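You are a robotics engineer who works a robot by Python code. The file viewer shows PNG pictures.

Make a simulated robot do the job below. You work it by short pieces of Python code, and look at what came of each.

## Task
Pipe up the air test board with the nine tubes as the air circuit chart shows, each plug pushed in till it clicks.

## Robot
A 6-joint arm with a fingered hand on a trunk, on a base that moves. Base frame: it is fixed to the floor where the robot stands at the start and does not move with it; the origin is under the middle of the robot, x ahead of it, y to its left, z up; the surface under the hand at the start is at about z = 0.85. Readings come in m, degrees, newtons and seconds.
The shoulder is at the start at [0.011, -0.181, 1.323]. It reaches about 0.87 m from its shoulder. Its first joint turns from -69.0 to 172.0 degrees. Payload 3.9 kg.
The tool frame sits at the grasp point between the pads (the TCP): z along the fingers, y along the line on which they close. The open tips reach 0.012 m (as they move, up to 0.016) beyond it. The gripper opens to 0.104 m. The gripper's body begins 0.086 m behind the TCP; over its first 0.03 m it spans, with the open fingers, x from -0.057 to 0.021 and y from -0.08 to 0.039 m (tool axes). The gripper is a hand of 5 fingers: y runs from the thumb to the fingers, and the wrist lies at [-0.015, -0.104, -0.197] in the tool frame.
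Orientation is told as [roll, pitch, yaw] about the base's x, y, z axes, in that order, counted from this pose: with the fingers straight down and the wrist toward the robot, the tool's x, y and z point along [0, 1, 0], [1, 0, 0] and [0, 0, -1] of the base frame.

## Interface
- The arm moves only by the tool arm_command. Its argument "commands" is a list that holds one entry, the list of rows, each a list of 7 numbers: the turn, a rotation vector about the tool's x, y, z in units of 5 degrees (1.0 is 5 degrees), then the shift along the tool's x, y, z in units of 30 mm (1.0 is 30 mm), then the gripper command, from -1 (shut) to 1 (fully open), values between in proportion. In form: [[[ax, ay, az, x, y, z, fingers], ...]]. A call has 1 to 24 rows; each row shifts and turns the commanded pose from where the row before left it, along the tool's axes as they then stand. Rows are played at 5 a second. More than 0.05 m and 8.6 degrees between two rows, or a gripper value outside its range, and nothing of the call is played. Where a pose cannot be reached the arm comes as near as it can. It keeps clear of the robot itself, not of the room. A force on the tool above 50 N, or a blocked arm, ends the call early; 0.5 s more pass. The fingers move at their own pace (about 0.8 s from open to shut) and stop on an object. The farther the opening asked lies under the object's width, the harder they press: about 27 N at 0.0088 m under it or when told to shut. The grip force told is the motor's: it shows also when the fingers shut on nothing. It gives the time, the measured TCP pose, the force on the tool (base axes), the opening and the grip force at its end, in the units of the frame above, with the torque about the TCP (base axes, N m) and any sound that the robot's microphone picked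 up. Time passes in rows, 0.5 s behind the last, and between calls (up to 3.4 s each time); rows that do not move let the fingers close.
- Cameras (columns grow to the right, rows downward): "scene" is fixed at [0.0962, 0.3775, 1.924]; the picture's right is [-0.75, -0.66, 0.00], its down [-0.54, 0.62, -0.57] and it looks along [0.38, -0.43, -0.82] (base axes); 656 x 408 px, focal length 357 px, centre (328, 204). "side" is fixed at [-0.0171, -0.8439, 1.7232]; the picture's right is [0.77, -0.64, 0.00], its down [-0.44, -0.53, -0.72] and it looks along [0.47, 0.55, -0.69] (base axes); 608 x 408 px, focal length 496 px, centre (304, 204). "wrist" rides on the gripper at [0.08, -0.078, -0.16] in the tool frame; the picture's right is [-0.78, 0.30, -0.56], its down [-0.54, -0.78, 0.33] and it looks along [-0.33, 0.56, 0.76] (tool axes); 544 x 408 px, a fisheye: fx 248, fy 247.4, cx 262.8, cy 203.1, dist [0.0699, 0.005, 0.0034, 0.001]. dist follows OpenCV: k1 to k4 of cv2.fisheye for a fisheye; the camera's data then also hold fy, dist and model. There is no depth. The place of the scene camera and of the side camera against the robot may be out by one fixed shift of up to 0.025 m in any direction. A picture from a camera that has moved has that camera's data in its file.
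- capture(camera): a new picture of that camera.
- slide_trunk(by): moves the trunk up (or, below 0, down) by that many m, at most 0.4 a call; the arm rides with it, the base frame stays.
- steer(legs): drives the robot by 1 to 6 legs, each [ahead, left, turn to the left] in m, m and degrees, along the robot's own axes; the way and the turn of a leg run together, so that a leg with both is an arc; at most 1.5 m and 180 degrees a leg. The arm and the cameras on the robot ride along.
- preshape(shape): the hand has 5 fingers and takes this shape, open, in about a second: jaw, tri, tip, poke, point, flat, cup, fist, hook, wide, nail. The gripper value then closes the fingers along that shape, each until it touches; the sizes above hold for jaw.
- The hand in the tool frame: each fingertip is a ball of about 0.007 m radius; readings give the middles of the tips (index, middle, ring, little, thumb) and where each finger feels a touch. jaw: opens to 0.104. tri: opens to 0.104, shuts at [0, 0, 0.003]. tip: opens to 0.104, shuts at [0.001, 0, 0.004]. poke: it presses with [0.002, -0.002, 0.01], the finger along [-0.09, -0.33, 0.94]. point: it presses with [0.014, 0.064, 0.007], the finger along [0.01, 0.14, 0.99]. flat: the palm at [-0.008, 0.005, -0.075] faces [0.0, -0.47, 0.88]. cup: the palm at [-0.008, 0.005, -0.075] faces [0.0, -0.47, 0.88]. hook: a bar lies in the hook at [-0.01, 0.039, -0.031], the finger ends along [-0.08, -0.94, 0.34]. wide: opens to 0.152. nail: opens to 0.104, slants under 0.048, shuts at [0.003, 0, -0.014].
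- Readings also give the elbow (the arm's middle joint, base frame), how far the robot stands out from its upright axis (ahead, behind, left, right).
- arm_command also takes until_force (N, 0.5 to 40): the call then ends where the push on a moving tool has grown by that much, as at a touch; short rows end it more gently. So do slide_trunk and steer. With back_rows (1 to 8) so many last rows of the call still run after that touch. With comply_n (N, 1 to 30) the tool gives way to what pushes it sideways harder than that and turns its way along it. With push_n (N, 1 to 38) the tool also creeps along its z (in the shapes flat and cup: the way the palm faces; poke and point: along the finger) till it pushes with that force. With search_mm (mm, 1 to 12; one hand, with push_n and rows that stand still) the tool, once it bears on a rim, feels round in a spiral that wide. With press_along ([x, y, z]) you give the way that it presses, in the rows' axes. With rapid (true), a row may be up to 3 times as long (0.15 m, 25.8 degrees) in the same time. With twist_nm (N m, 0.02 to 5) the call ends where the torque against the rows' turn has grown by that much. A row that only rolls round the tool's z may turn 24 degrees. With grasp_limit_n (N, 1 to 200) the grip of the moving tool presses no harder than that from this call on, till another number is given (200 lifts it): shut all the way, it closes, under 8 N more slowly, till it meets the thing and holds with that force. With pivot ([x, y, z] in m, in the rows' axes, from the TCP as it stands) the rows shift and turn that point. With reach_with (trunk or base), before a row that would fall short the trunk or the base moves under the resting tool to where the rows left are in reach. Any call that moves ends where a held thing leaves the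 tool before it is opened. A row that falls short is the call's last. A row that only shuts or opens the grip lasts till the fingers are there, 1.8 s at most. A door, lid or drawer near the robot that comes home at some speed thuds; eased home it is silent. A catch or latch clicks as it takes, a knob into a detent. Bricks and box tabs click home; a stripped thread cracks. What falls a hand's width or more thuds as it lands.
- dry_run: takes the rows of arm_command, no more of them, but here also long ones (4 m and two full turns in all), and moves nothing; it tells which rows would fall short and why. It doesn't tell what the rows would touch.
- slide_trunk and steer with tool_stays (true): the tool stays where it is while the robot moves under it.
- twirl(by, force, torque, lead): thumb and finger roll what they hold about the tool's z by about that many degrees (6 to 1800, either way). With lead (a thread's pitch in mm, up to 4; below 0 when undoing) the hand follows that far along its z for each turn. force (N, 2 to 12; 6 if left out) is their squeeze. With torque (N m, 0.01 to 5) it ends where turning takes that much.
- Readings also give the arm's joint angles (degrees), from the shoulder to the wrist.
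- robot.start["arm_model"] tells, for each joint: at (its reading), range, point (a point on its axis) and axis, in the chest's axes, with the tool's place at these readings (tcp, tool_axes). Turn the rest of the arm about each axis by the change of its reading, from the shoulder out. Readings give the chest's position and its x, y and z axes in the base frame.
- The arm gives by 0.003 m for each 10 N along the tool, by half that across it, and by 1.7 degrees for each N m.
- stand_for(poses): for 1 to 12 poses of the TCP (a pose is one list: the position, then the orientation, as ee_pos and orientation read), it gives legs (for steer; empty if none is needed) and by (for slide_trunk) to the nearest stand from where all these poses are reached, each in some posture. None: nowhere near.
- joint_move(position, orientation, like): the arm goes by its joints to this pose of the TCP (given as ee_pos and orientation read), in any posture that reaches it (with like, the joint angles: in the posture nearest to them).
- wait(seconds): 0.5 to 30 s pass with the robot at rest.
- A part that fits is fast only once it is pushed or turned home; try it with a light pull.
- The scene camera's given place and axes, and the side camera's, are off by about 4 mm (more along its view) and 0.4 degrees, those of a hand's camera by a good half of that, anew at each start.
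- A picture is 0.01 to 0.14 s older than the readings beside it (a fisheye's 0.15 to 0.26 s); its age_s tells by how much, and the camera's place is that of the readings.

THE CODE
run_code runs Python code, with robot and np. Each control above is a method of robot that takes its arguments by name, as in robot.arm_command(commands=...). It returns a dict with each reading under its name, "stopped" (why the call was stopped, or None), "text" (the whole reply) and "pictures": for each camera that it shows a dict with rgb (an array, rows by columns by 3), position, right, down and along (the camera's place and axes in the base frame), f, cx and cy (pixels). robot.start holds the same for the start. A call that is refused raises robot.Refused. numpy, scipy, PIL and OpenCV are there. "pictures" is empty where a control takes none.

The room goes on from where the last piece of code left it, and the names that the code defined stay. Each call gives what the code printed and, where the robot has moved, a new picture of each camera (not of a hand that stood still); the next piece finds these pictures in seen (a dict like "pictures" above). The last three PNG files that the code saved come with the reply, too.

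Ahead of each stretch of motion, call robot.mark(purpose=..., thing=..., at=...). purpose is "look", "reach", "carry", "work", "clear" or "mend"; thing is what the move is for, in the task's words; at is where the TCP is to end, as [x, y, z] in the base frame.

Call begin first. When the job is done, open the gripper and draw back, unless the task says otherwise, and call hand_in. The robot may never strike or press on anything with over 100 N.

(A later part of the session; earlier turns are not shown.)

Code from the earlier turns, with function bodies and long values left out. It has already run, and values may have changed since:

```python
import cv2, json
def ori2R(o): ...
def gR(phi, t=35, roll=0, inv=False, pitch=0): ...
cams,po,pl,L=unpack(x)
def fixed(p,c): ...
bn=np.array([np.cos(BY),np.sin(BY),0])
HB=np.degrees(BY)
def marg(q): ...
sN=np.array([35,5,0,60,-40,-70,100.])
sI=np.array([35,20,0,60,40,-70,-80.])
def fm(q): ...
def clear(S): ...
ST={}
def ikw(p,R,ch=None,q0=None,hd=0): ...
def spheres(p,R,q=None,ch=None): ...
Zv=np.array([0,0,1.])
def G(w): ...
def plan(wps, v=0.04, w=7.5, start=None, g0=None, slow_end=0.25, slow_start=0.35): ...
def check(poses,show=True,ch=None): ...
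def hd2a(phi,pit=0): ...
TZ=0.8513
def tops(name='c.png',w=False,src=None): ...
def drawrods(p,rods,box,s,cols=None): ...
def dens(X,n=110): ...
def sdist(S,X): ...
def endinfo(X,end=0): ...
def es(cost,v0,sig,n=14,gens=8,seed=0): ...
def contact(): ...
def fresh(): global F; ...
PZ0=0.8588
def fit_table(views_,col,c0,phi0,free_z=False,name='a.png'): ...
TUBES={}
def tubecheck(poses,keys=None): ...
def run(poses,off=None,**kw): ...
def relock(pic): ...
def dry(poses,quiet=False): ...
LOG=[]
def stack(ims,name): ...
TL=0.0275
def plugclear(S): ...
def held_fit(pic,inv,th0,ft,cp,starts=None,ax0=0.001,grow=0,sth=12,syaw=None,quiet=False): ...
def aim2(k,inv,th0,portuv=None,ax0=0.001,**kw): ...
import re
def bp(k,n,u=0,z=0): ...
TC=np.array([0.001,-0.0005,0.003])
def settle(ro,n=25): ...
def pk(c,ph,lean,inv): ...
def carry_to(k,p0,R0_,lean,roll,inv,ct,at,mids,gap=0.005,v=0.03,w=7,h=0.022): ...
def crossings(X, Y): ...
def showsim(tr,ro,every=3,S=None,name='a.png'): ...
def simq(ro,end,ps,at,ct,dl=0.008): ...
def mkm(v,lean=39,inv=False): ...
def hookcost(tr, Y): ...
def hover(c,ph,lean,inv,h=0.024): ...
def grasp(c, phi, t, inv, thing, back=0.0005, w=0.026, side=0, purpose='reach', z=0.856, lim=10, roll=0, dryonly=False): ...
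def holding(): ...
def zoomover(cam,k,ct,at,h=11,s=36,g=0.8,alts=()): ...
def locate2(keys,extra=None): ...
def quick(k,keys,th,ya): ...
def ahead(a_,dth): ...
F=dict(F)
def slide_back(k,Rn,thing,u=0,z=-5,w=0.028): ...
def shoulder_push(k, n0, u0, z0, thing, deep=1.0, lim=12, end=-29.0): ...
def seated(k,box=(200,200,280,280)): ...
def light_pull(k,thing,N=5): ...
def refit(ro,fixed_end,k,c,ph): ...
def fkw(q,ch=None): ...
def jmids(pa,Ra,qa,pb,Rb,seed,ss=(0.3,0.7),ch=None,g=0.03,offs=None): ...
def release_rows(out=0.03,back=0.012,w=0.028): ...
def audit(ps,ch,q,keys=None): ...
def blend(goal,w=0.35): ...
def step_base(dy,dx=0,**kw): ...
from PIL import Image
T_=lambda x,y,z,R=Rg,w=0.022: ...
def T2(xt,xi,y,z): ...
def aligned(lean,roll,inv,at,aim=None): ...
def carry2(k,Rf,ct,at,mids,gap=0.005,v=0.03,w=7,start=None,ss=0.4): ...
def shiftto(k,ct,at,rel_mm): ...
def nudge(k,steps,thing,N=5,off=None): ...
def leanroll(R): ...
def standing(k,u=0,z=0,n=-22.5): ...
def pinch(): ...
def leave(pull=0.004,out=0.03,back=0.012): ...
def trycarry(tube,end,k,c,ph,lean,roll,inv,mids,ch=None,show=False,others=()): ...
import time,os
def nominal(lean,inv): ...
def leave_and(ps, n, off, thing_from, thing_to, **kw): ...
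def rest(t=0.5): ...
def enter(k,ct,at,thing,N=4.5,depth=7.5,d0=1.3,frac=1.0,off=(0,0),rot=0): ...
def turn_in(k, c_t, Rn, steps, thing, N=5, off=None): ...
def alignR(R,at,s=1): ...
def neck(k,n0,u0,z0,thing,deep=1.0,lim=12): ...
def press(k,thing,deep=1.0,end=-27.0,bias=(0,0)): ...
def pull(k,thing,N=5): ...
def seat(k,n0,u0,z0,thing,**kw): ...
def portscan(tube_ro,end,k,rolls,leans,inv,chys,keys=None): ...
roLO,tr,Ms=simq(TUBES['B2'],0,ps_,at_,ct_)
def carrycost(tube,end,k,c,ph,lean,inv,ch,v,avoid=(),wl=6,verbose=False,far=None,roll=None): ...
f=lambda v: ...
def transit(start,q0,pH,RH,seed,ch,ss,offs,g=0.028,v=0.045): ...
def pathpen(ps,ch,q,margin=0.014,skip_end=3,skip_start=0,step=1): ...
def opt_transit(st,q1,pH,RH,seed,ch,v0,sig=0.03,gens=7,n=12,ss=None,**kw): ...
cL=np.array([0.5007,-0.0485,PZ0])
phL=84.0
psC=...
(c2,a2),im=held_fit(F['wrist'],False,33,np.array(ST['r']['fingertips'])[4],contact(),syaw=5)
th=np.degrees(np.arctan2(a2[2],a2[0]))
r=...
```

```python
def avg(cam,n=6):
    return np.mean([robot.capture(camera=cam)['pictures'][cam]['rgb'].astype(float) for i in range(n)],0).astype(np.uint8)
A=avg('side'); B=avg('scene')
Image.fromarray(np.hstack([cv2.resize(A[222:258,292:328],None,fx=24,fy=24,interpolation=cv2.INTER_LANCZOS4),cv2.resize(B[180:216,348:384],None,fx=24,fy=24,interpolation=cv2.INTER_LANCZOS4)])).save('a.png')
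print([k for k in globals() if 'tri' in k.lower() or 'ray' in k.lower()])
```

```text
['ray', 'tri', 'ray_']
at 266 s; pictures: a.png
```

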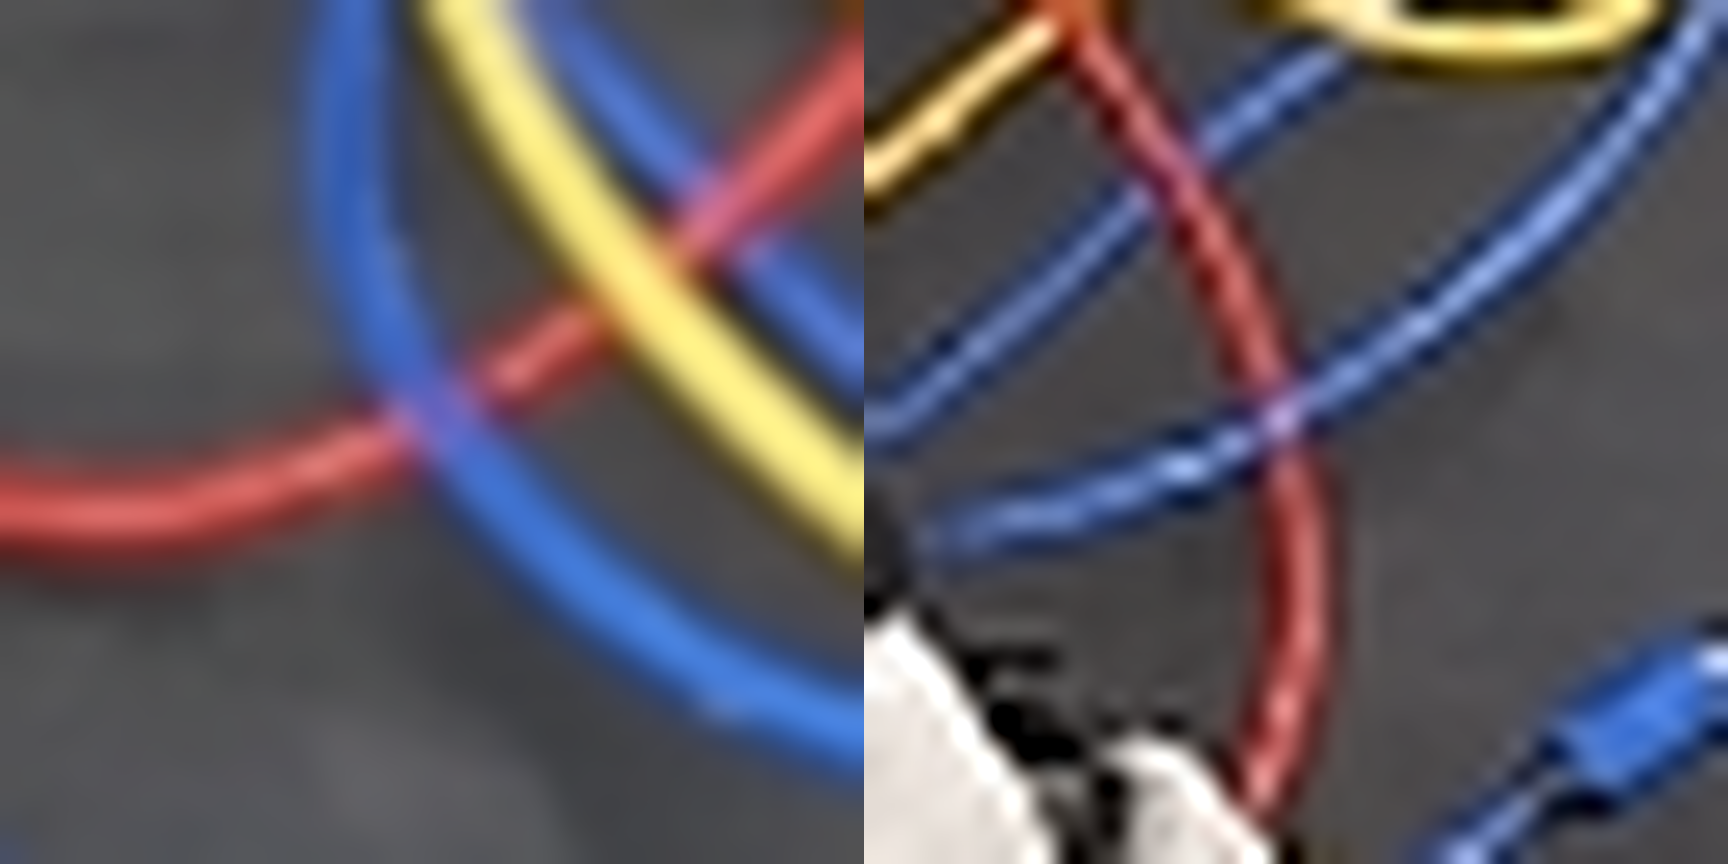

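```python
F['side']['rgb']=A; F['scene']['rgb']=B
cL,phL=fit_table([fixed(F['side'],'side'),fixed(F['scene'],'scene')],'b',(0.678,-0.121),30,name='b.png')
ro=roLO.copy(); ro.fix={}; ro.hold(1,bp('A3',-13.9),bn)
c0=ro.X[1].copy()
for s in np.linspace(0,1,30)[1:]:
    ro.hold(0,c0+(np.r_[cL[:2],TZ+0.007]-c0)*s,hd2a(HB+(phL-HB)*s)); ro.step()
settle(ro,10); TUBES['B2']=ro
ims=[drawrods(fixed(F['scene'],'scene'),[TUBES['R'].X,TUBES['Y2'].X,ro.X],(270,110,450,290),5),drawrods(fixed(F['side'],'side'),[TUBES['R'].X,TUBES['Y2'].X,ro.X],(240,100,460,280),5)]
Image.fromarray(np.hstack([i[:900] for i in ims])).save('a.png')
def pickcheck(c,ph,lean,inv,roll=0,ch=None,seed=None,w=0.026):
    ch=ST['ch'] if ch is None else ch; R=gR(ph,lean,roll,inv); p=np.r_[c[:2],0.858]-R@TC
    q,e=ikw(p,R,ch,(sI if inv else sN) if seed is None else seed); S=spheres(p,R,q,ch)
    print('(%.3f,%.3f) hd %d lean %d roll %d'%(c[0],c[1],ph,lean,roll),'err %.3f'%e,fm(q),'board %d table %d plugs %d'%(*(np.array(clear(S))*1000),plugclear(S)*1000),{k:int(sdist(S,t.X)*1000) for k,t in TUBES.items() if sdist(S,t.X)<0.012})
    return S
for lean in (33,37,41):
    for dph in (0,12): pickcheck(cL,phL+dph,lean,False)
for c,ph in (((0.64,-0.15),28),((0.63,-0.18),20),((0.60,-0.16),35),((0.62,-0.21),10)): pickcheck(np.array(c),ph,37,False)
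```

```text
plug [ 0.6768 -0.1247  0.8588] heading 28.9 [-1.2 -3.7 -1.1]
(0.677,-0.125) hd 28 lean 33 roll 0 err 0.000 [34, -3, 70, -25, -58, 78] board 20 table 11 plugs 17 {'R': -14, 'B2': 3}
(0.677,-0.125) hd 40 lean 33 roll 0 err 0.000 [33, 0, 73, -11, -57, 62] board 12 table 11 plugs 20 {'R': -5, 'B2': 9}
(0.677,-0.125) hd 28 lean 37 roll 0 err 0.000 [32, -3, 72, -24, -55, 80] board 24 table 7 plugs 24 {'R': -13, 'B2': 0}
(0.677,-0.125) hd 40 lean 37 roll 0 err 0.000 [31, 1, 74, -8, -54, 63] board 16 table 7 plugs 26 {'R': -2, 'B2': 7}
(0.677,-0.125) hd 28 lean 41 roll 0 err 0.000 [30, -2, 73, -23, -51, 82] board 28 table 3 plugs 30 {'R': -11, 'B2': -4}
(0.677,-0.125) hd 40 lean 41 roll 0 err 0.000 [30, 2, 76, -5, -51, 64] board 20 table 3 plugs 33 {'R': 1, 'B2': 5}
(0.640,-0.150) hd 28 lean 37 roll 0 err 0.000 [25, 0, 82, -21, -59, 78] board 61 table 7 plugs 67 {'R': 5, 'Y1': 2, 'B2': 1}
(0.630,-0.180) hd 20 lean 37 roll 0 err 0.000 [25, 1, 82, -25, -61, 86] board 66 table 7 plugs 69 {'Y1': 5, 'B1': 9, 'B2': 5}
(0.600,-0.160) hd 35 lean 37 roll 0 err 0.000 [18, 5, 94, -9, -61, 69] board 93 table 7 plugs 91 {'Y1': 9, 'B1': 2, 'B2': 4}
(0.620,-0.210) hd 10 lean 37 roll 0 err 0.000 [25, 2, 80, -31, -65, 96] board 73 table 7 plugs 64 {'Y1': 9, 'B1': 2, 'B2': 8}
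at 266 s; pictures: b.png, a.png
```

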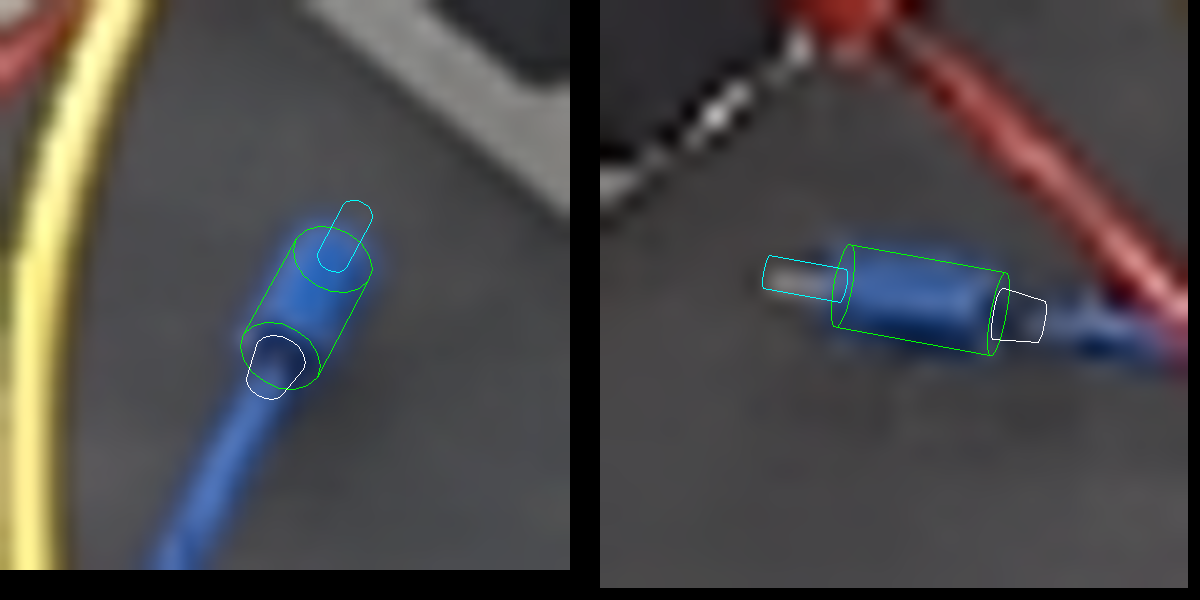

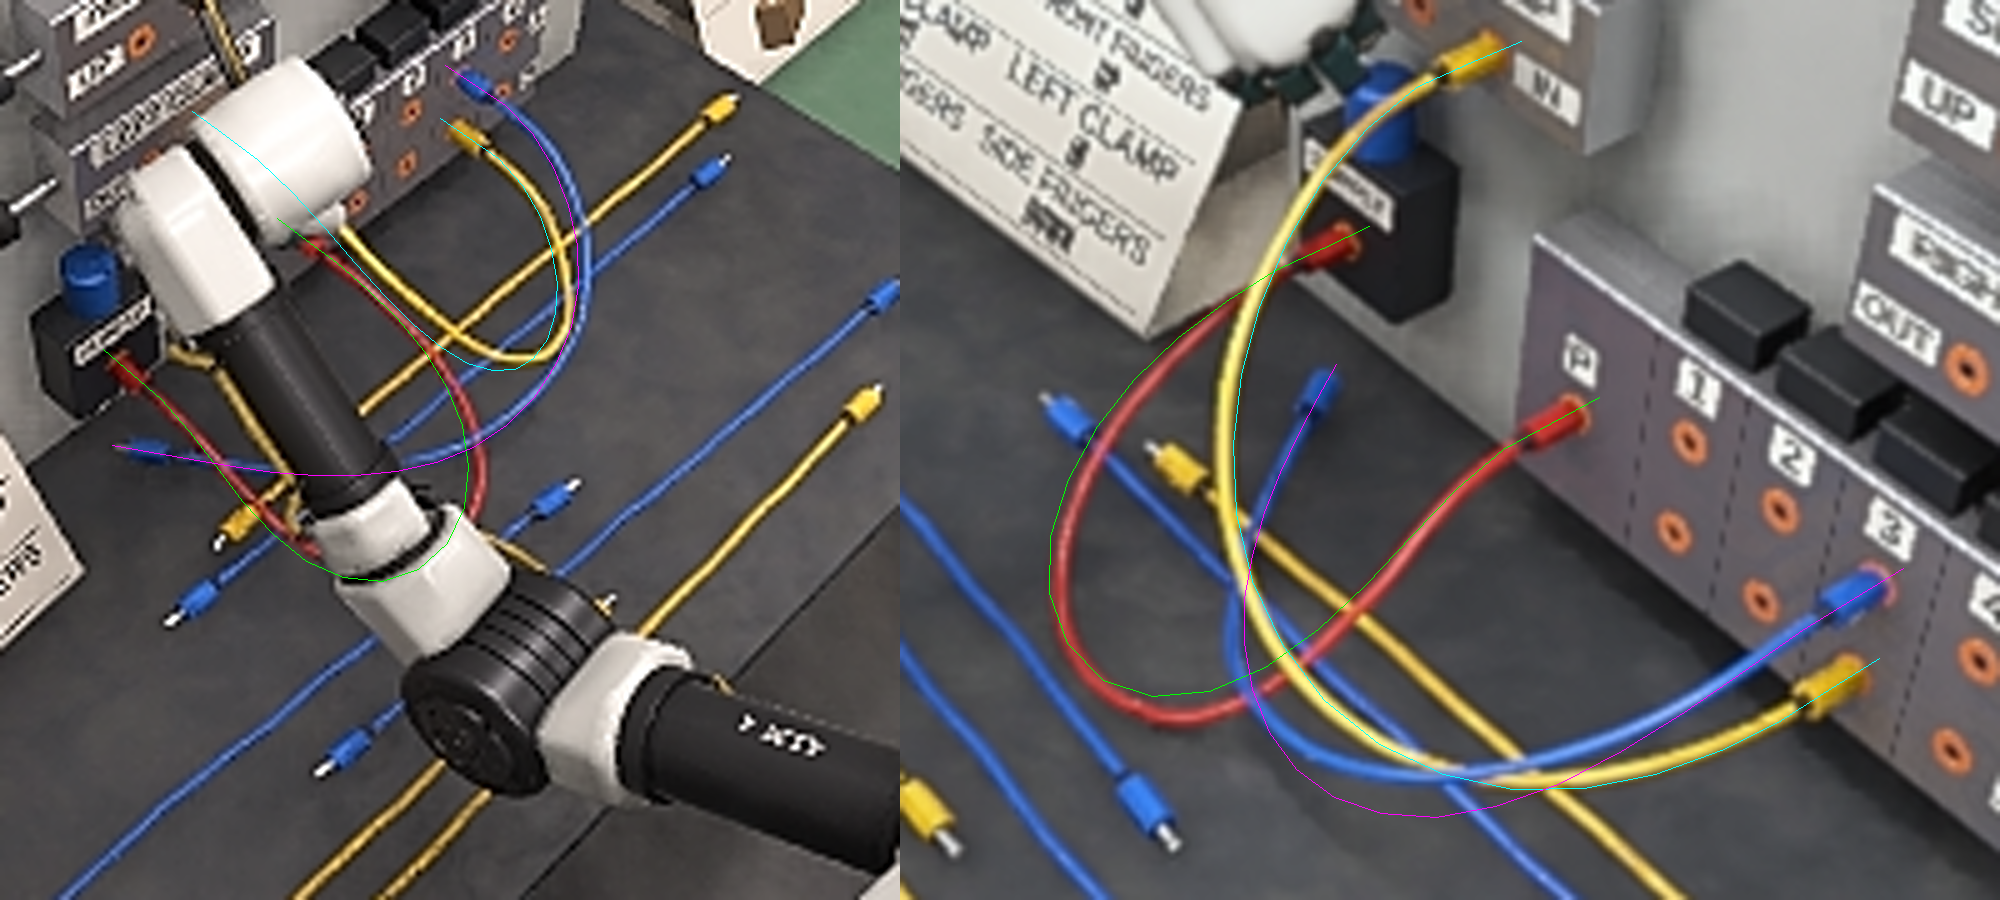

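```python
def mkm(v,lean=39,inv=False,n=5):
    return [(tuple(m[:3]),gR(m[3],lean,m[4],inv,pitch=m[5] if n==6 else 0)) for m in np.reshape(v,(-1,n))]
print(gR(0,37,0,False,20)@nominal(37,False)[1])
pH,RH=hover(cL,phL+3,38,False,0.02)
mk=lambda v:plan([(np.array(v[:3]),gR(v[3],38,v[4],False),G(0.02)),(np.array(v[5:8]),gR(v[8],38,v[9],False),G(0.026)),(pH+np.array([-0.012,-0.012,0.008]),RH,G(0.026)),(pH,RH,G(0.026))],v=0.035)
def cost(v):
    ps=mk(v); P_=np.array([ST['p']]+[p for p,_,_ in ps]); return pathpen(ps,ST['ch'],ST['q'],margin=0.008,skip_end=0)+6*np.linalg.norm(np.diff(P_,axis=0),axis=1).sum()+0.03*len(ps)
b=es(cost,[0.62,-0.16,1.05,10,10,0.63,-0.165,0.93,25,0],[0.015,0.012,0.02,6,6]*2,n=12,gens=8); print(b[0],b[1].round(3).tolist())
psR=mk(b[1]); audit(psR,ST['ch'],ST['q']); o=tubecheck(psR,['R','Y2']); print({k:(np.array(v)*1000).round().astype(int).tolist() for k,v in o.items()}); print(dry(psR))
```

```text
[0.9397 0.     0.342 ]
4.1714309534945535 [0.633, -0.137, 1.062, -0.624, 7.976, 0.647, -0.161, 0.932, 33.666, 4.093]
rows 9 err 0.0000 margin 13 maxdq 7 board 0.012 table 0.028 plugs 0.021 j2 -6 j4 76 end [32, -2, 76, -19, -57, 74] {'R': (-15, 8), 'Y2': (10, 0)}
tubes: {'R': (-15, 8), 'Y2': (10, 0)}
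{'R': [149, 119, 90, 64, 39, 17, 7, -2, -15], 'Y2': [10, 15, 13, 22, 20, 24, 37, 57, 69]}
every row is in reach
True
at 266 s; pictures: scene, wrist, side
```

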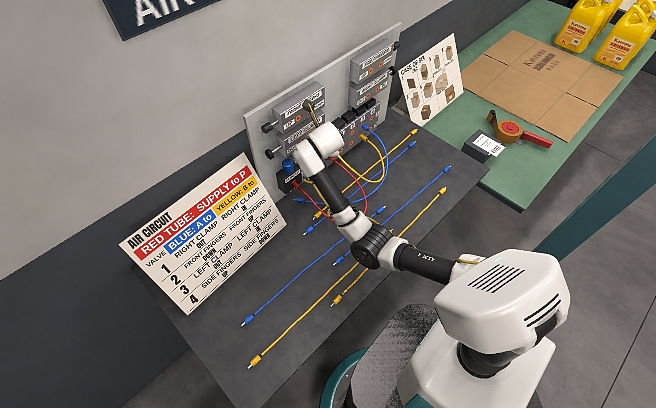

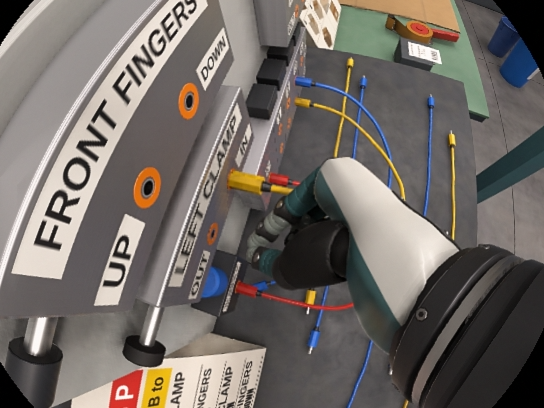

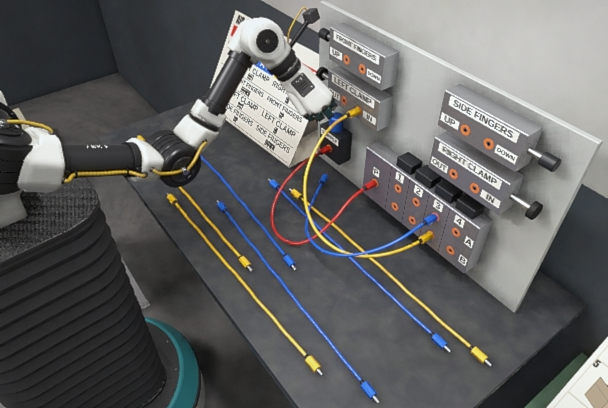

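```python
CAP=[15,34]
def carrypath(k,p0,R0_,lean,roll,inv,ct,at,v,pit=0,yaw=0,gap=0.007,h=0.016,vv=0.03):
    Rf=gR(HB+yaw,lean,roll,inv,pitch=pit); pf=po[k]-bn*gap-Rf@(ct+at*TL)
    L=[(p0+Zv*z,R0_,-1) for z in (0.003,0.009,h)]
    return L+plan([(np.array(m[0],float),m[1],-1) for m in mkm(v,lean,inv,6)]+[(pf-bn*0.016,Rf,-1),(pf,Rf,-1)],v=vv,w=7.5,start=L[-1][:2],g0=-1,slow_start=0.5)
def ccost(tube,end,k,c,ph,lean,inv,ch,v,roll,pit=0,yaw=0,avoid=(),wl=6,verbose=False,far=None,pw=0.1):
    ct_,at_=nominal(lean,inv); p0,R0_=pk(c,ph,lean,inv)
    ps=carrypath(k,p0,R0_,lean,roll,inv,ct_,at_,v,pit,yaw)
    q=ikw(p0,R0_,ch,sI if inv else sN)[0]; pen=0
    for n_,(p,R,g) in enumerate(ps[3::2]+ps[-1:]):
        q1,e=ikw(p,R,ch,q); S=spheres(p,R,q1,ch); b,t=clear(S)
        if e>0.003: return 80+e*100
        lim2=-3-9*np.clip((q1[0]-10)/20,0,1)
        pen+=(max(0,0.012-b)/0.004)**2+(max(0,0.012-t)/0.004)**2+(max(0,0.007-plugclear(S))/0.004)**2+(max(0,36-q1[3])/6)**2+(max(0,10-marg(q1))/4)**2+(max(0,lim2+4-q1[1])/3)**2+(max(0,np.abs(q1-q).max()-26)/8)**2*(n_>0)
        for k_ in TUBES:
            if k_!=tube and len(TUBES[k_].fix)>=2: pen+=pw*(max(0,0.003-sdist(S,TUBES[k_].X))/0.01)**2
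        q=q1
    ro,tr,Ms=simq(TUBES[tube],end,ps,at_,ct_,dl=0.012); L=np.hypot(Ms[:,0]/CAP[0],Ms[:,1]/CAP[1]*0.7); Lo=np.abs(Ms[:,1])/CAP[1]
    P_=np.array([p for p,_,_ in ps]); ln=np.linalg.norm(np.diff(P_,axis=0),axis=1).sum()
    hk=0
    for o in avoid:
        h=hookcost(tr,TUBES[o].X); hk+=(2+max(0,h-200)/15 if h>=200 else max(0,h-2)/10)
    cst=2*(np.maximum(0,L-0.85)**2).sum()+(np.maximum(0,Lo-0.9)**2).sum()+3*max(0,L[-1]-0.7)**2+wl*ln+0.05*len(ps)+pen+hk+(far(ro) if far else 0)
    if verbose:
        print('cost %.2f len %.2f pen %.2f hook %.2f'%(cst,ln,pen,hk)); print(' pivot',Ms[:,0].round().astype(int).tolist(),'\n other',Ms[:,1].round().astype(int).tolist(),'far end',endinfo(ro.X,1-end).round(3))
        q=audit(ps,ch,ikw(p0,R0_,ch,sI if inv else sN)[0],keys=[t for t in TUBES if t!=tube]); showsim(tr,ro,S=spheres(*ps[-1][:2],q,ch))
        for o in avoid: print(' cross',o,crossings(ro.X,TUBES[o].X))
        return ps,ro
    return cst
t0=time.time()
v0=[0.63,-0.17,0.91,25,0,10, 0.61,-0.16,1.02,20,-50,30, 0.62,-0.155,1.08,8,-90,20]
f=lambda v:ccost('B2',0,'LO',cL,phL,38,False,ST['ch'],v,-94,pit=8)
b=es(f,v0,[0.015,0.015,0.02,7,10,7]*3,n=14,gens=11); print(b[0],b[1].round(3).tolist(),time.time()-t0)
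vLO=b[1]; ps_,ro_=ccost('B2',0,'LO',cL,phL,38,False,ST['ch'],vLO,-94,pit=8,verbose=True)
```

```text
3.489962560359819 [0.632, -0.168, 0.922, 28.099, -14.86, 22.772, 0.619, -0.191, 1.052, 19.546, -41.62, 42.045, 0.654, -0.185, 1.058, 4.207, -74.081, 12.947] 35.8646285533905
cost 3.49 len 0.29 pen 0.35 hook 0.00
 pivot [8, 11, 15, 14, 13, 12, 13, 12, 14, 15, 14, 12, 11, 10, 10, 10, 10, 9, 9, 9, 9, 8] 
 other [0, -1, -1, 1, 3, 5, 7, 9, 9, 11, 15, 17, 19, 21, 23, 25, 26, 28, 30, 32, 33, 34] far end [ 0.66  -0.469  0.985 -3.695]
rows 22 err 0.0000 margin 19 maxdq 16 board 0.017 table 0.009 plugs 0.024 j2 -3 j4 49 end [40, 0, 49, -140, -72, 121] {'R': (-19, 2), 'Y2': (1, 11), 'B4': (16, 8), 'Y3': (13, 8), 'Y4': (14, 9)}
at 266 s; pictures: a.png
```

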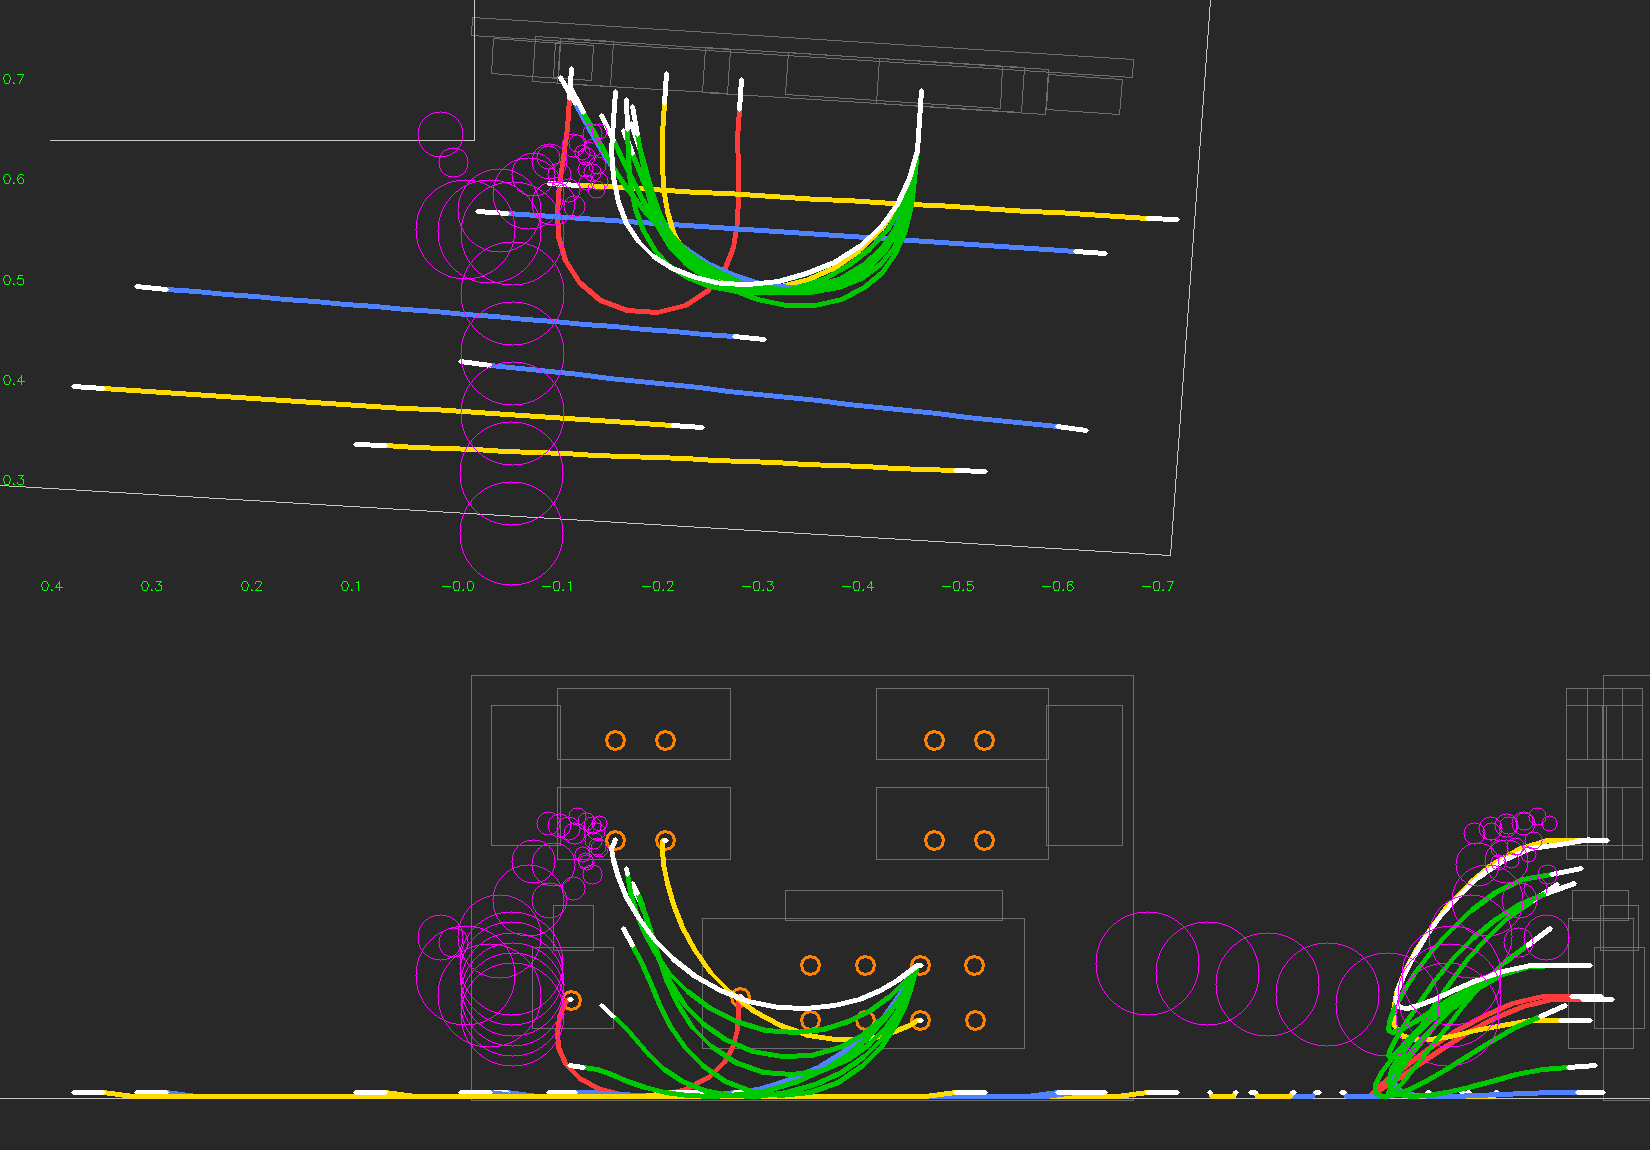

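```python
def rodgap(X,Y):
    A,B=dens(X[3:-3]),dens(Y[3:-3]); return np.linalg.norm(A[:,None]-B[None],axis=2).min()
def ccost(tube,end,k,c,ph,lean,inv,ch,v,roll,pit=0,yaw=0,avoid=(),keep=(),wl=6,verbose=False,far=None,pw=0.1):
    ct_,at_=nominal(lean,inv); p0,R0_=pk(c,ph,lean,inv)
    ps=carrypath(k,p0,R0_,lean,roll,inv,ct_,at_,v,pit,yaw)
    q=ikw(p0,R0_,ch,sI if inv else sN)[0]; pen=0
    for n_,(p,R,g) in enumerate(ps[3::2]+ps[-1:]):
        q1,e=ikw(p,R,ch,q); S=spheres(p,R,q1,ch); b,t=clear(S)
        if e>0.003: return 80+e*100
        lim2=-3-9*np.clip((q1[0]-10)/20,0,1); big=S[S[:,3]>0.035]; ta=(big[:,2]-big[:,3]).min()-TZ
        pen+=(max(0,0.014-b)/0.004)**2+(max(0,0.012-t)/0.004)**2+(max(0,0.035-ta)/0.008)**2+(max(0,0.007-plugclear(S))/0.004)**2+(max(0,36-q1[3])/6)**2+(max(0,10-marg(q1))/4)**2+(max(0,lim2+4-q1[1])/3)**2+(max(0,np.abs(q1-q).max()-26)/8)**2*(n_>0)
        for k_ in TUBES:
            if k_!=tube and len(TUBES[k_].fix)>=2: pen+=pw*(max(0,0.003-sdist(S,TUBES[k_].X))/0.01)**2
        q=q1
    ro,tr,Ms=simq(TUBES[tube],end,ps,at_,ct_,dl=0.012); L=np.hypot(Ms[:,0]/CAP[0],Ms[:,1]/CAP[1]*0.7); Lo=np.abs(Ms[:,1])/CAP[1]
    P_=np.array([p for p,_,_ in ps]); ln=np.linalg.norm(np.diff(P_,axis=0),axis=1).sum()
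    hk=0; gaps={}
    for o in avoid:
        h=hookcost(tr,TUBES[o].X); hk+=(2+max(0,h-200)/15 if h>=200 else max(0,h-2)/10)
    for o in keep:
        gaps[o]=np.array([rodgap(X,TUBES[o].X) for X in tr]); lim_=np.minimum(0.018,gaps[o][0]); hk+=0.6*((np.maximum(0,lim_-gaps[o][:-4])/0.008)**2).sum()
    cst=2*(np.maximum(0,L-0.85)**2).sum()+(np.maximum(0,Lo-0.9)**2).sum()+3*max(0,L[-1]-0.7)**2+wl*ln+0.05*len(ps)+pen+hk+(far(ro) if far else 0)
    if verbose:
        print('cost %.2f len %.2f pen %.2f hook %.2f'%(cst,ln,pen,hk)); print(' pivot',Ms[:,0].round().astype(int).tolist(),'\n other',Ms[:,1].round().astype(int).tolist(),'far end',endinfo(ro.X,1-end).round(3))
        for o in gaps: print(' gap',o,(gaps[o]*1000).round().astype(int).tolist())
        q=audit(ps,ch,ikw(p0,R0_,ch,sI if inv else sN)[0],keys=[t for t in TUBES if t!=tube]); showsim(tr,ro,S=spheres(*ps[-1][:2],q,ch))
        for o in avoid: print(' cross',o,crossings(ro.X,TUBES[o].X))
        return ps,ro
    return cst
t0=time.time()
v0=[0.60,-0.16,0.93,30,-10,18, 0.56,-0.14,1.06,25,-45,30, 0.61,-0.15,1.09,8,-85,15]
f=lambda v:ccost('B2',0,'LO',cL,phL,38,False,ST['ch'],v,-94,pit=8,keep=('Y2',))
b=es(f,v0,[0.015,0.015,0.02,7,10,7]*3,n=14,gens=13); print(b[0],b[1].round(3).tolist(),time.time()-t0)
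vLO=b[1]; ps_,ro_=ccost('B2',0,'LO',cL,phL,38,False,ST['ch'],vLO,-94,pit=8,keep=('Y2',),verbose=True)
```

```text
Traceback (most recent call last):
  File "code203", line 32, in <lambda>
    f=lambda v:ccost('B2',0,'LO',cL,phL,38,False,ST['ch'],v,-94,pit=8,keep=('Y2',))
               ~~~~~^^^^^^^^^^^^^^^^^^^^^^^^^^^^^^^^^^^^^^^^^^^^^^^^^^^^^^^^^^^^^^^
  File "code203", line 21, in ccost
    gaps[o]=np.array([rodgap(X,TUBES[o].X) for X in tr]); lim_=np.minimum(0.018,gaps[o][0]); hk+=0.6*((np.maximum(0,lim_-gaps[o][:-4])/0.008)**2).sum()
                      ~~~~~~^^^^^^^^^^^^^^
  File "code203", line 2, in rodgap
    A,B=dens(X[3:-3]),dens(Y[3:-3]); return np.linalg.norm(A[:,None]-B[None],axis=2).min()
        ~~~~^^^^^^^^^
  File "code30", line 2, in dens
    def dens(X,n=110): return np.array([np.interp(np.linspace(0,NN-1,n),np.arange(NN),X[:,j]) for j in range(3)]).T
                                        ~~~~~~~~~^^^^^^^^^^^^^^^^^^^^^^^^^^^^^^^^^^^^^^^^^^^^
ValueError: fp and xp are not of the same length.
at 266 s; pictures: none, as the robot has not moved
```

```python
def rodgap(X,Y):
    A,B=dens(X)[14:-14],dens(Y)[14:-14]; return np.linalg.norm(A[:,None]-B[None],axis=2).min()
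t0=time.time()
b=es(f,v0,[0.015,0.015,0.02,7,10,7]*3,n=14,gens=13); print(b[0],b[1].round(3).tolist(),time.time()-t0)
vLO=b[1]; ps_,ro_=ccost('B2',0,'LO',cL,phL,38,False,ST['ch'],vLO,-94,pit=8,keep=('Y2',),verbose=True)
```

```text
9.982727685653169 [0.647, -0.166, 0.927, 12.689, -1.945, 17.321, 0.61, -0.197, 1.096, 8.481, -42.151, 29.843, 0.635, -0.162, 1.105, 6.101, -83.543, 4.201] 37.19403648376465
cost 9.98 len 0.31 pen 1.29 hook 0.01
 pivot [8, 11, 15, 15, 18, 20, 23, 24, 23, 21, 19, 17, 15, 14, 13, 12, 11, 10, 10, 9, 8] 
 other [0, -1, -1, -1, -2, -1, 0, 3, 7, 11, 15, 18, 21, 23, 26, 28, 30, 32, 33, 34, 33] far end [ 0.66  -0.469  0.985 -3.695]
 gap Y2 [15, 14, 14, 18, 21, 21, 20, 18, 18, 17, 16, 15, 15, 15, 14, 15, 15, 14, 12, 6, 2]
rows 21 err 0.0000 margin 18 maxdq 10 board 0.017 table 0.009 plugs 0.024 j2 -5 j4 49 end [40, 0, 49, -140, -72, 121] {'R': (-19, 2), 'Y2': (-4, 10)}
at 266 s; pictures: a.png
```

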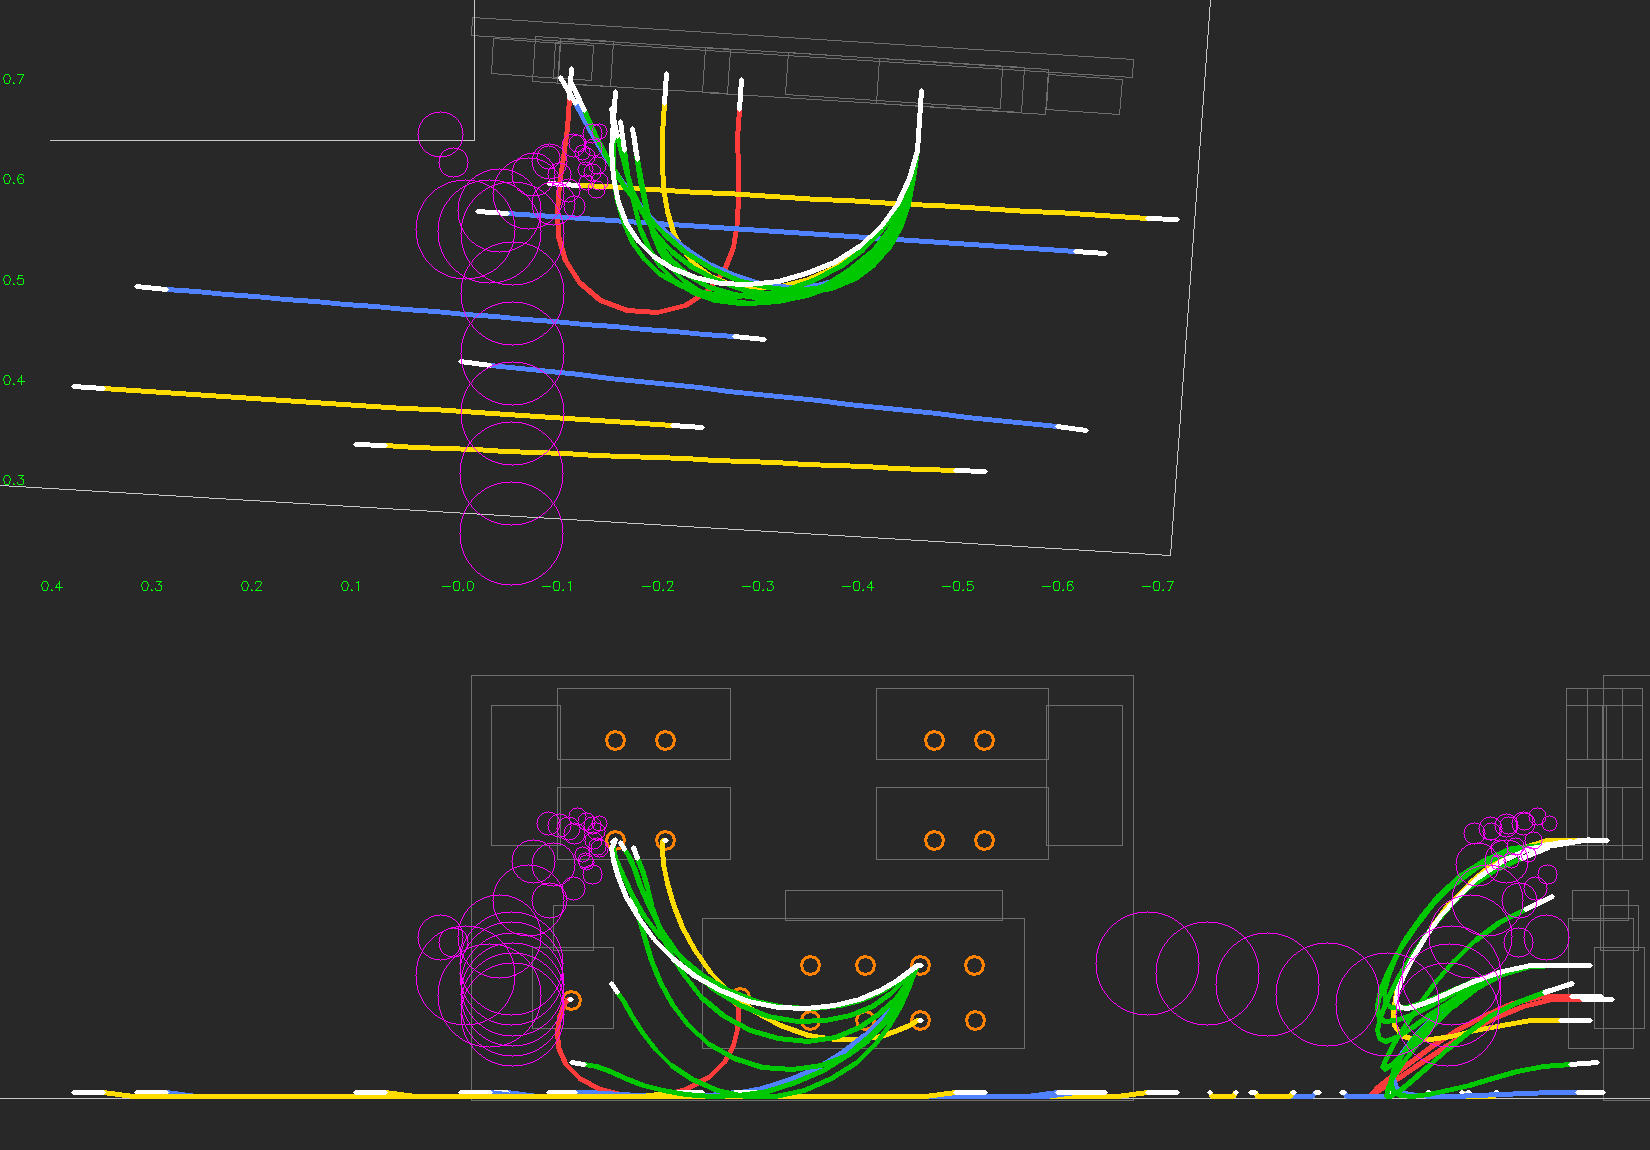

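```python
v0=(np.array([0.632,-0.168,0.922,28.099,-14.86,22.772,0.619,-0.191,1.052,19.546,-41.62,42.045,0.654,-0.185,1.058,4.207,-74.081,12.947])+vLO)/2
v0[9]=25; v0[3]=30
t0=time.time()
b=es(f,v0,[0.012,0.012,0.015,8,10,6]*3,n=16,gens=16,seed=3); print(b[0],b[1].round(3).tolist(),time.time()-t0)
vLO=b[1]; ps_,ro_=ccost('B2',0,'LO',cL,phL,38,False,ST['ch'],vLO,-94,pit=8,keep=('Y2',),verbose=True)
q=ikw(*ps_[0][:2],None,sN)[0]
for p,R,g in ps_[::2]:
    q,e=ikw(p,R,None,q); S=spheres(p,R,q); big=S[S[:,3]>0.035]; i=np.argmin(big[:,2]-big[:,3]); print(p.round(3),fm(q),big[i].round(3))
```

```text
4.500545046029694 [0.682, -0.18, 0.941, 17.314, -14.189, 26.671, 0.634, -0.207, 1.076, 11.175, -48.083, 38.597, 0.637, -0.174, 1.082, 7.257, -82.137, -2.297] 56.330305337905884
cost 4.50 len 0.30 pen 0.81 hook 0.00
 pivot [8, 11, 15, 15, 14, 15, 15, 15, 16, 16, 16, 13, 11, 10, 9, 8, 8, 8, 8, 8, 9, 9, 8] 
 other [0, -1, -1, 1, 3, 4, 5, 6, 8, 11, 14, 17, 20, 22, 24, 27, 29, 31, 33, 34, 34, 34, 33] far end [ 0.66  -0.469  0.985 -3.695]
 gap Y2 [15, 14, 14, 15, 17, 18, 19, 20, 19, 18, 16, 15, 15, 15, 15, 15, 15, 16, 16, 15, 11, 5, 2]
rows 23 err 0.0000 margin 20 maxdq 13 board 0.013 table 0.009 plugs 0.013 j2 -3 j4 49 end [40, 0, 49, -140, -72, 121] {'R': (-19, 2), 'Y2': (-8, 13)}
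[ 0.675 -0.126  0.862] [31, -3, 72, -24, -54, 80] [ 0.208 -0.046  0.957  0.052]
[ 0.675 -0.126  0.875] [32, -3, 74, -23, -57, 79] [ 0.211 -0.046  0.958  0.052]
[ 0.676 -0.146  0.901] [28, -2, 77, -33, -48, 91] [ 0.192 -0.048  0.946  0.052]
[ 0.675 -0.167  0.936] [25, -1, 76, -52, -39, 113] [ 0.178 -0.054  0.938  0.052]
[ 0.668 -0.185  0.977] [24, 0, 74, -76, -39, 137] [ 0.173 -0.063  0.936  0.052]
[ 0.653 -0.196  1.024] [25, 1, 73, -94, -46, 148] [ 0.177 -0.065  0.937  0.052]
[ 0.64  -0.199  1.061] [26, 1, 73, -106, -52, 147] [ 0.184 -0.066  0.941  0.052]
[ 0.636 -0.194  1.077] [27, 1, 72, -113, -54, 139] [ 0.187 -0.067  0.943  0.052]
[ 0.636 -0.186  1.08 ] [27, 1, 73, -118, -52, 127] [ 0.186 -0.066  0.943  0.052]
[ 0.637 -0.176  1.084] [27, 0, 71, -124, -52, 117] [ 0.19  -0.064  0.945  0.052]
[ 0.64  -0.165  1.098] [32, 0, 62, -135, -62, 117] [ 0.517 -0.062  0.94   0.052]
[ 0.657 -0.161  1.107] [40, 0, 49, -140, -72, 121] [ 0.547 -0.062  0.936  0.052]
at 266 s; pictures: a.png
```

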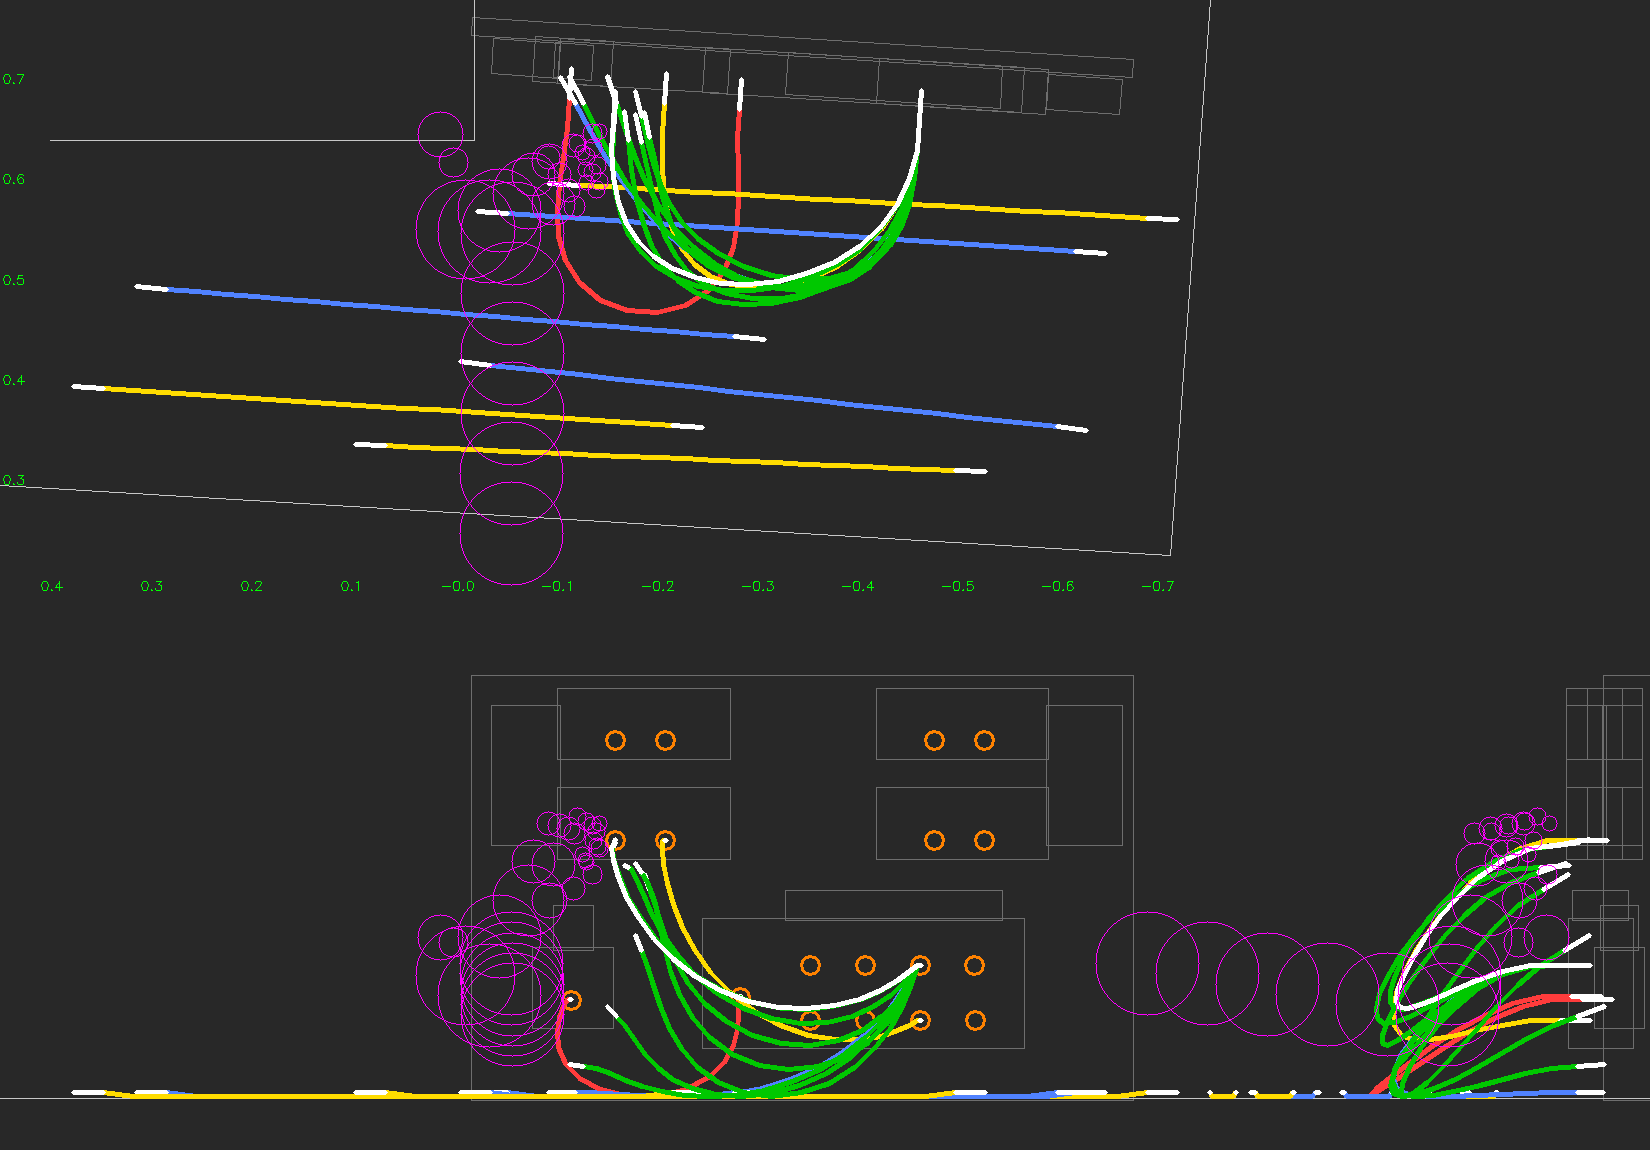

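```python
def heldS(p,R,ct,at): return np.array([np.r_[p+R@(ct+at*d),r_] for d,r_ in ((-0.01,0.008),(0.008,0.008),(0.026,0.004))])
def tipclear(ps,ct,at): return np.array([min(clear(heldS(p,R,ct,at))[0],plugclear(heldS(p,R,ct,at))) for p,R,g in ps])
_ccost0=ccost
def ccost2(tube,end,k,c,ph,lean,inv,ch,v,roll,pit=0,yaw=0,verbose=False,**kw):
    ct_,at_=nominal(lean,inv); p0,R0_=pk(c,ph,lean,inv); ps=carrypath(k,p0,R0_,lean,roll,inv,ct_,at_,v,pit,yaw); tc=tipclear(ps,ct_,at_)
    if verbose: print(' tip',(tc*1000).round().astype(int).tolist()); return _ccost0(tube,end,k,c,ph,lean,inv,ch,v,roll,pit,yaw,verbose=True,**kw)
    return _ccost0(tube,end,k,c,ph,lean,inv,ch,v,roll,pit,yaw,**kw)+((np.maximum(0,0.016-tc[3:-3])/0.005)**2).sum()
f=lambda v:ccost2('B2',0,'LO',cL,phL,38,False,ST['ch'],v,-94,pit=8,keep=('Y2',))
v0=vLO.copy(); v0[0]=0.655; v0[7]=-0.195
b=es(f,v0,[0.008,0.008,0.012,5,7,5]*3,n=14,gens=12,seed=4); print(b[0],b[1].round(3).tolist())
vLO=b[1]; ps_,ro_=ccost2('B2',0,'LO',cL,phL,38,False,ST['ch'],vLO,-94,pit=8,keep=('Y2',),verbose=True)
```

```text
6.824843090845622 [0.641, -0.187, 0.911, 11.791, -16.639, 18.099, 0.638, -0.202, 1.065, 1.242, -39.516, 35.686, 0.636, -0.175, 1.081, 18.791, -85.536, -5.721]
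 tip [36, 36, 36, 37, 25, 14, 15, 25, 34, 39, 53, 39, 30, 28, 27, 27, 27, 27, 25, 23, 20, 15, 4]
cost 6.66 len 0.30 pen 1.88 hook 0.01
 pivot [8, 11, 15, 14, 14, 14, 16, 16, 18, 21, 19, 16, 13, 11, 8, 6, 4, 3, 2, 4, 7, 8, 8] 
 other [0, -1, -1, 0, 1, 2, 3, 5, 5, 8, 12, 16, 20, 24, 27, 29, 32, 33, 35, 35, 34, 34, 33] far end [ 0.66  -0.469  0.985 -3.695]
 gap Y2 [15, 14, 14, 19, 24, 27, 29, 28, 26, 20, 16, 14, 14, 15, 16, 18, 15, 15, 20, 18, 12, 6, 2]
rows 23 err 0.0000 margin 20 maxdq 11 board 0.017 table 0.009 plugs 0.024 j2 -3 j4 49 end [40, 0, 49, -140, -72, 121] {'R': (-19, 2), 'Y2': (-5, 13)}
at 266 s; pictures: a.png
```

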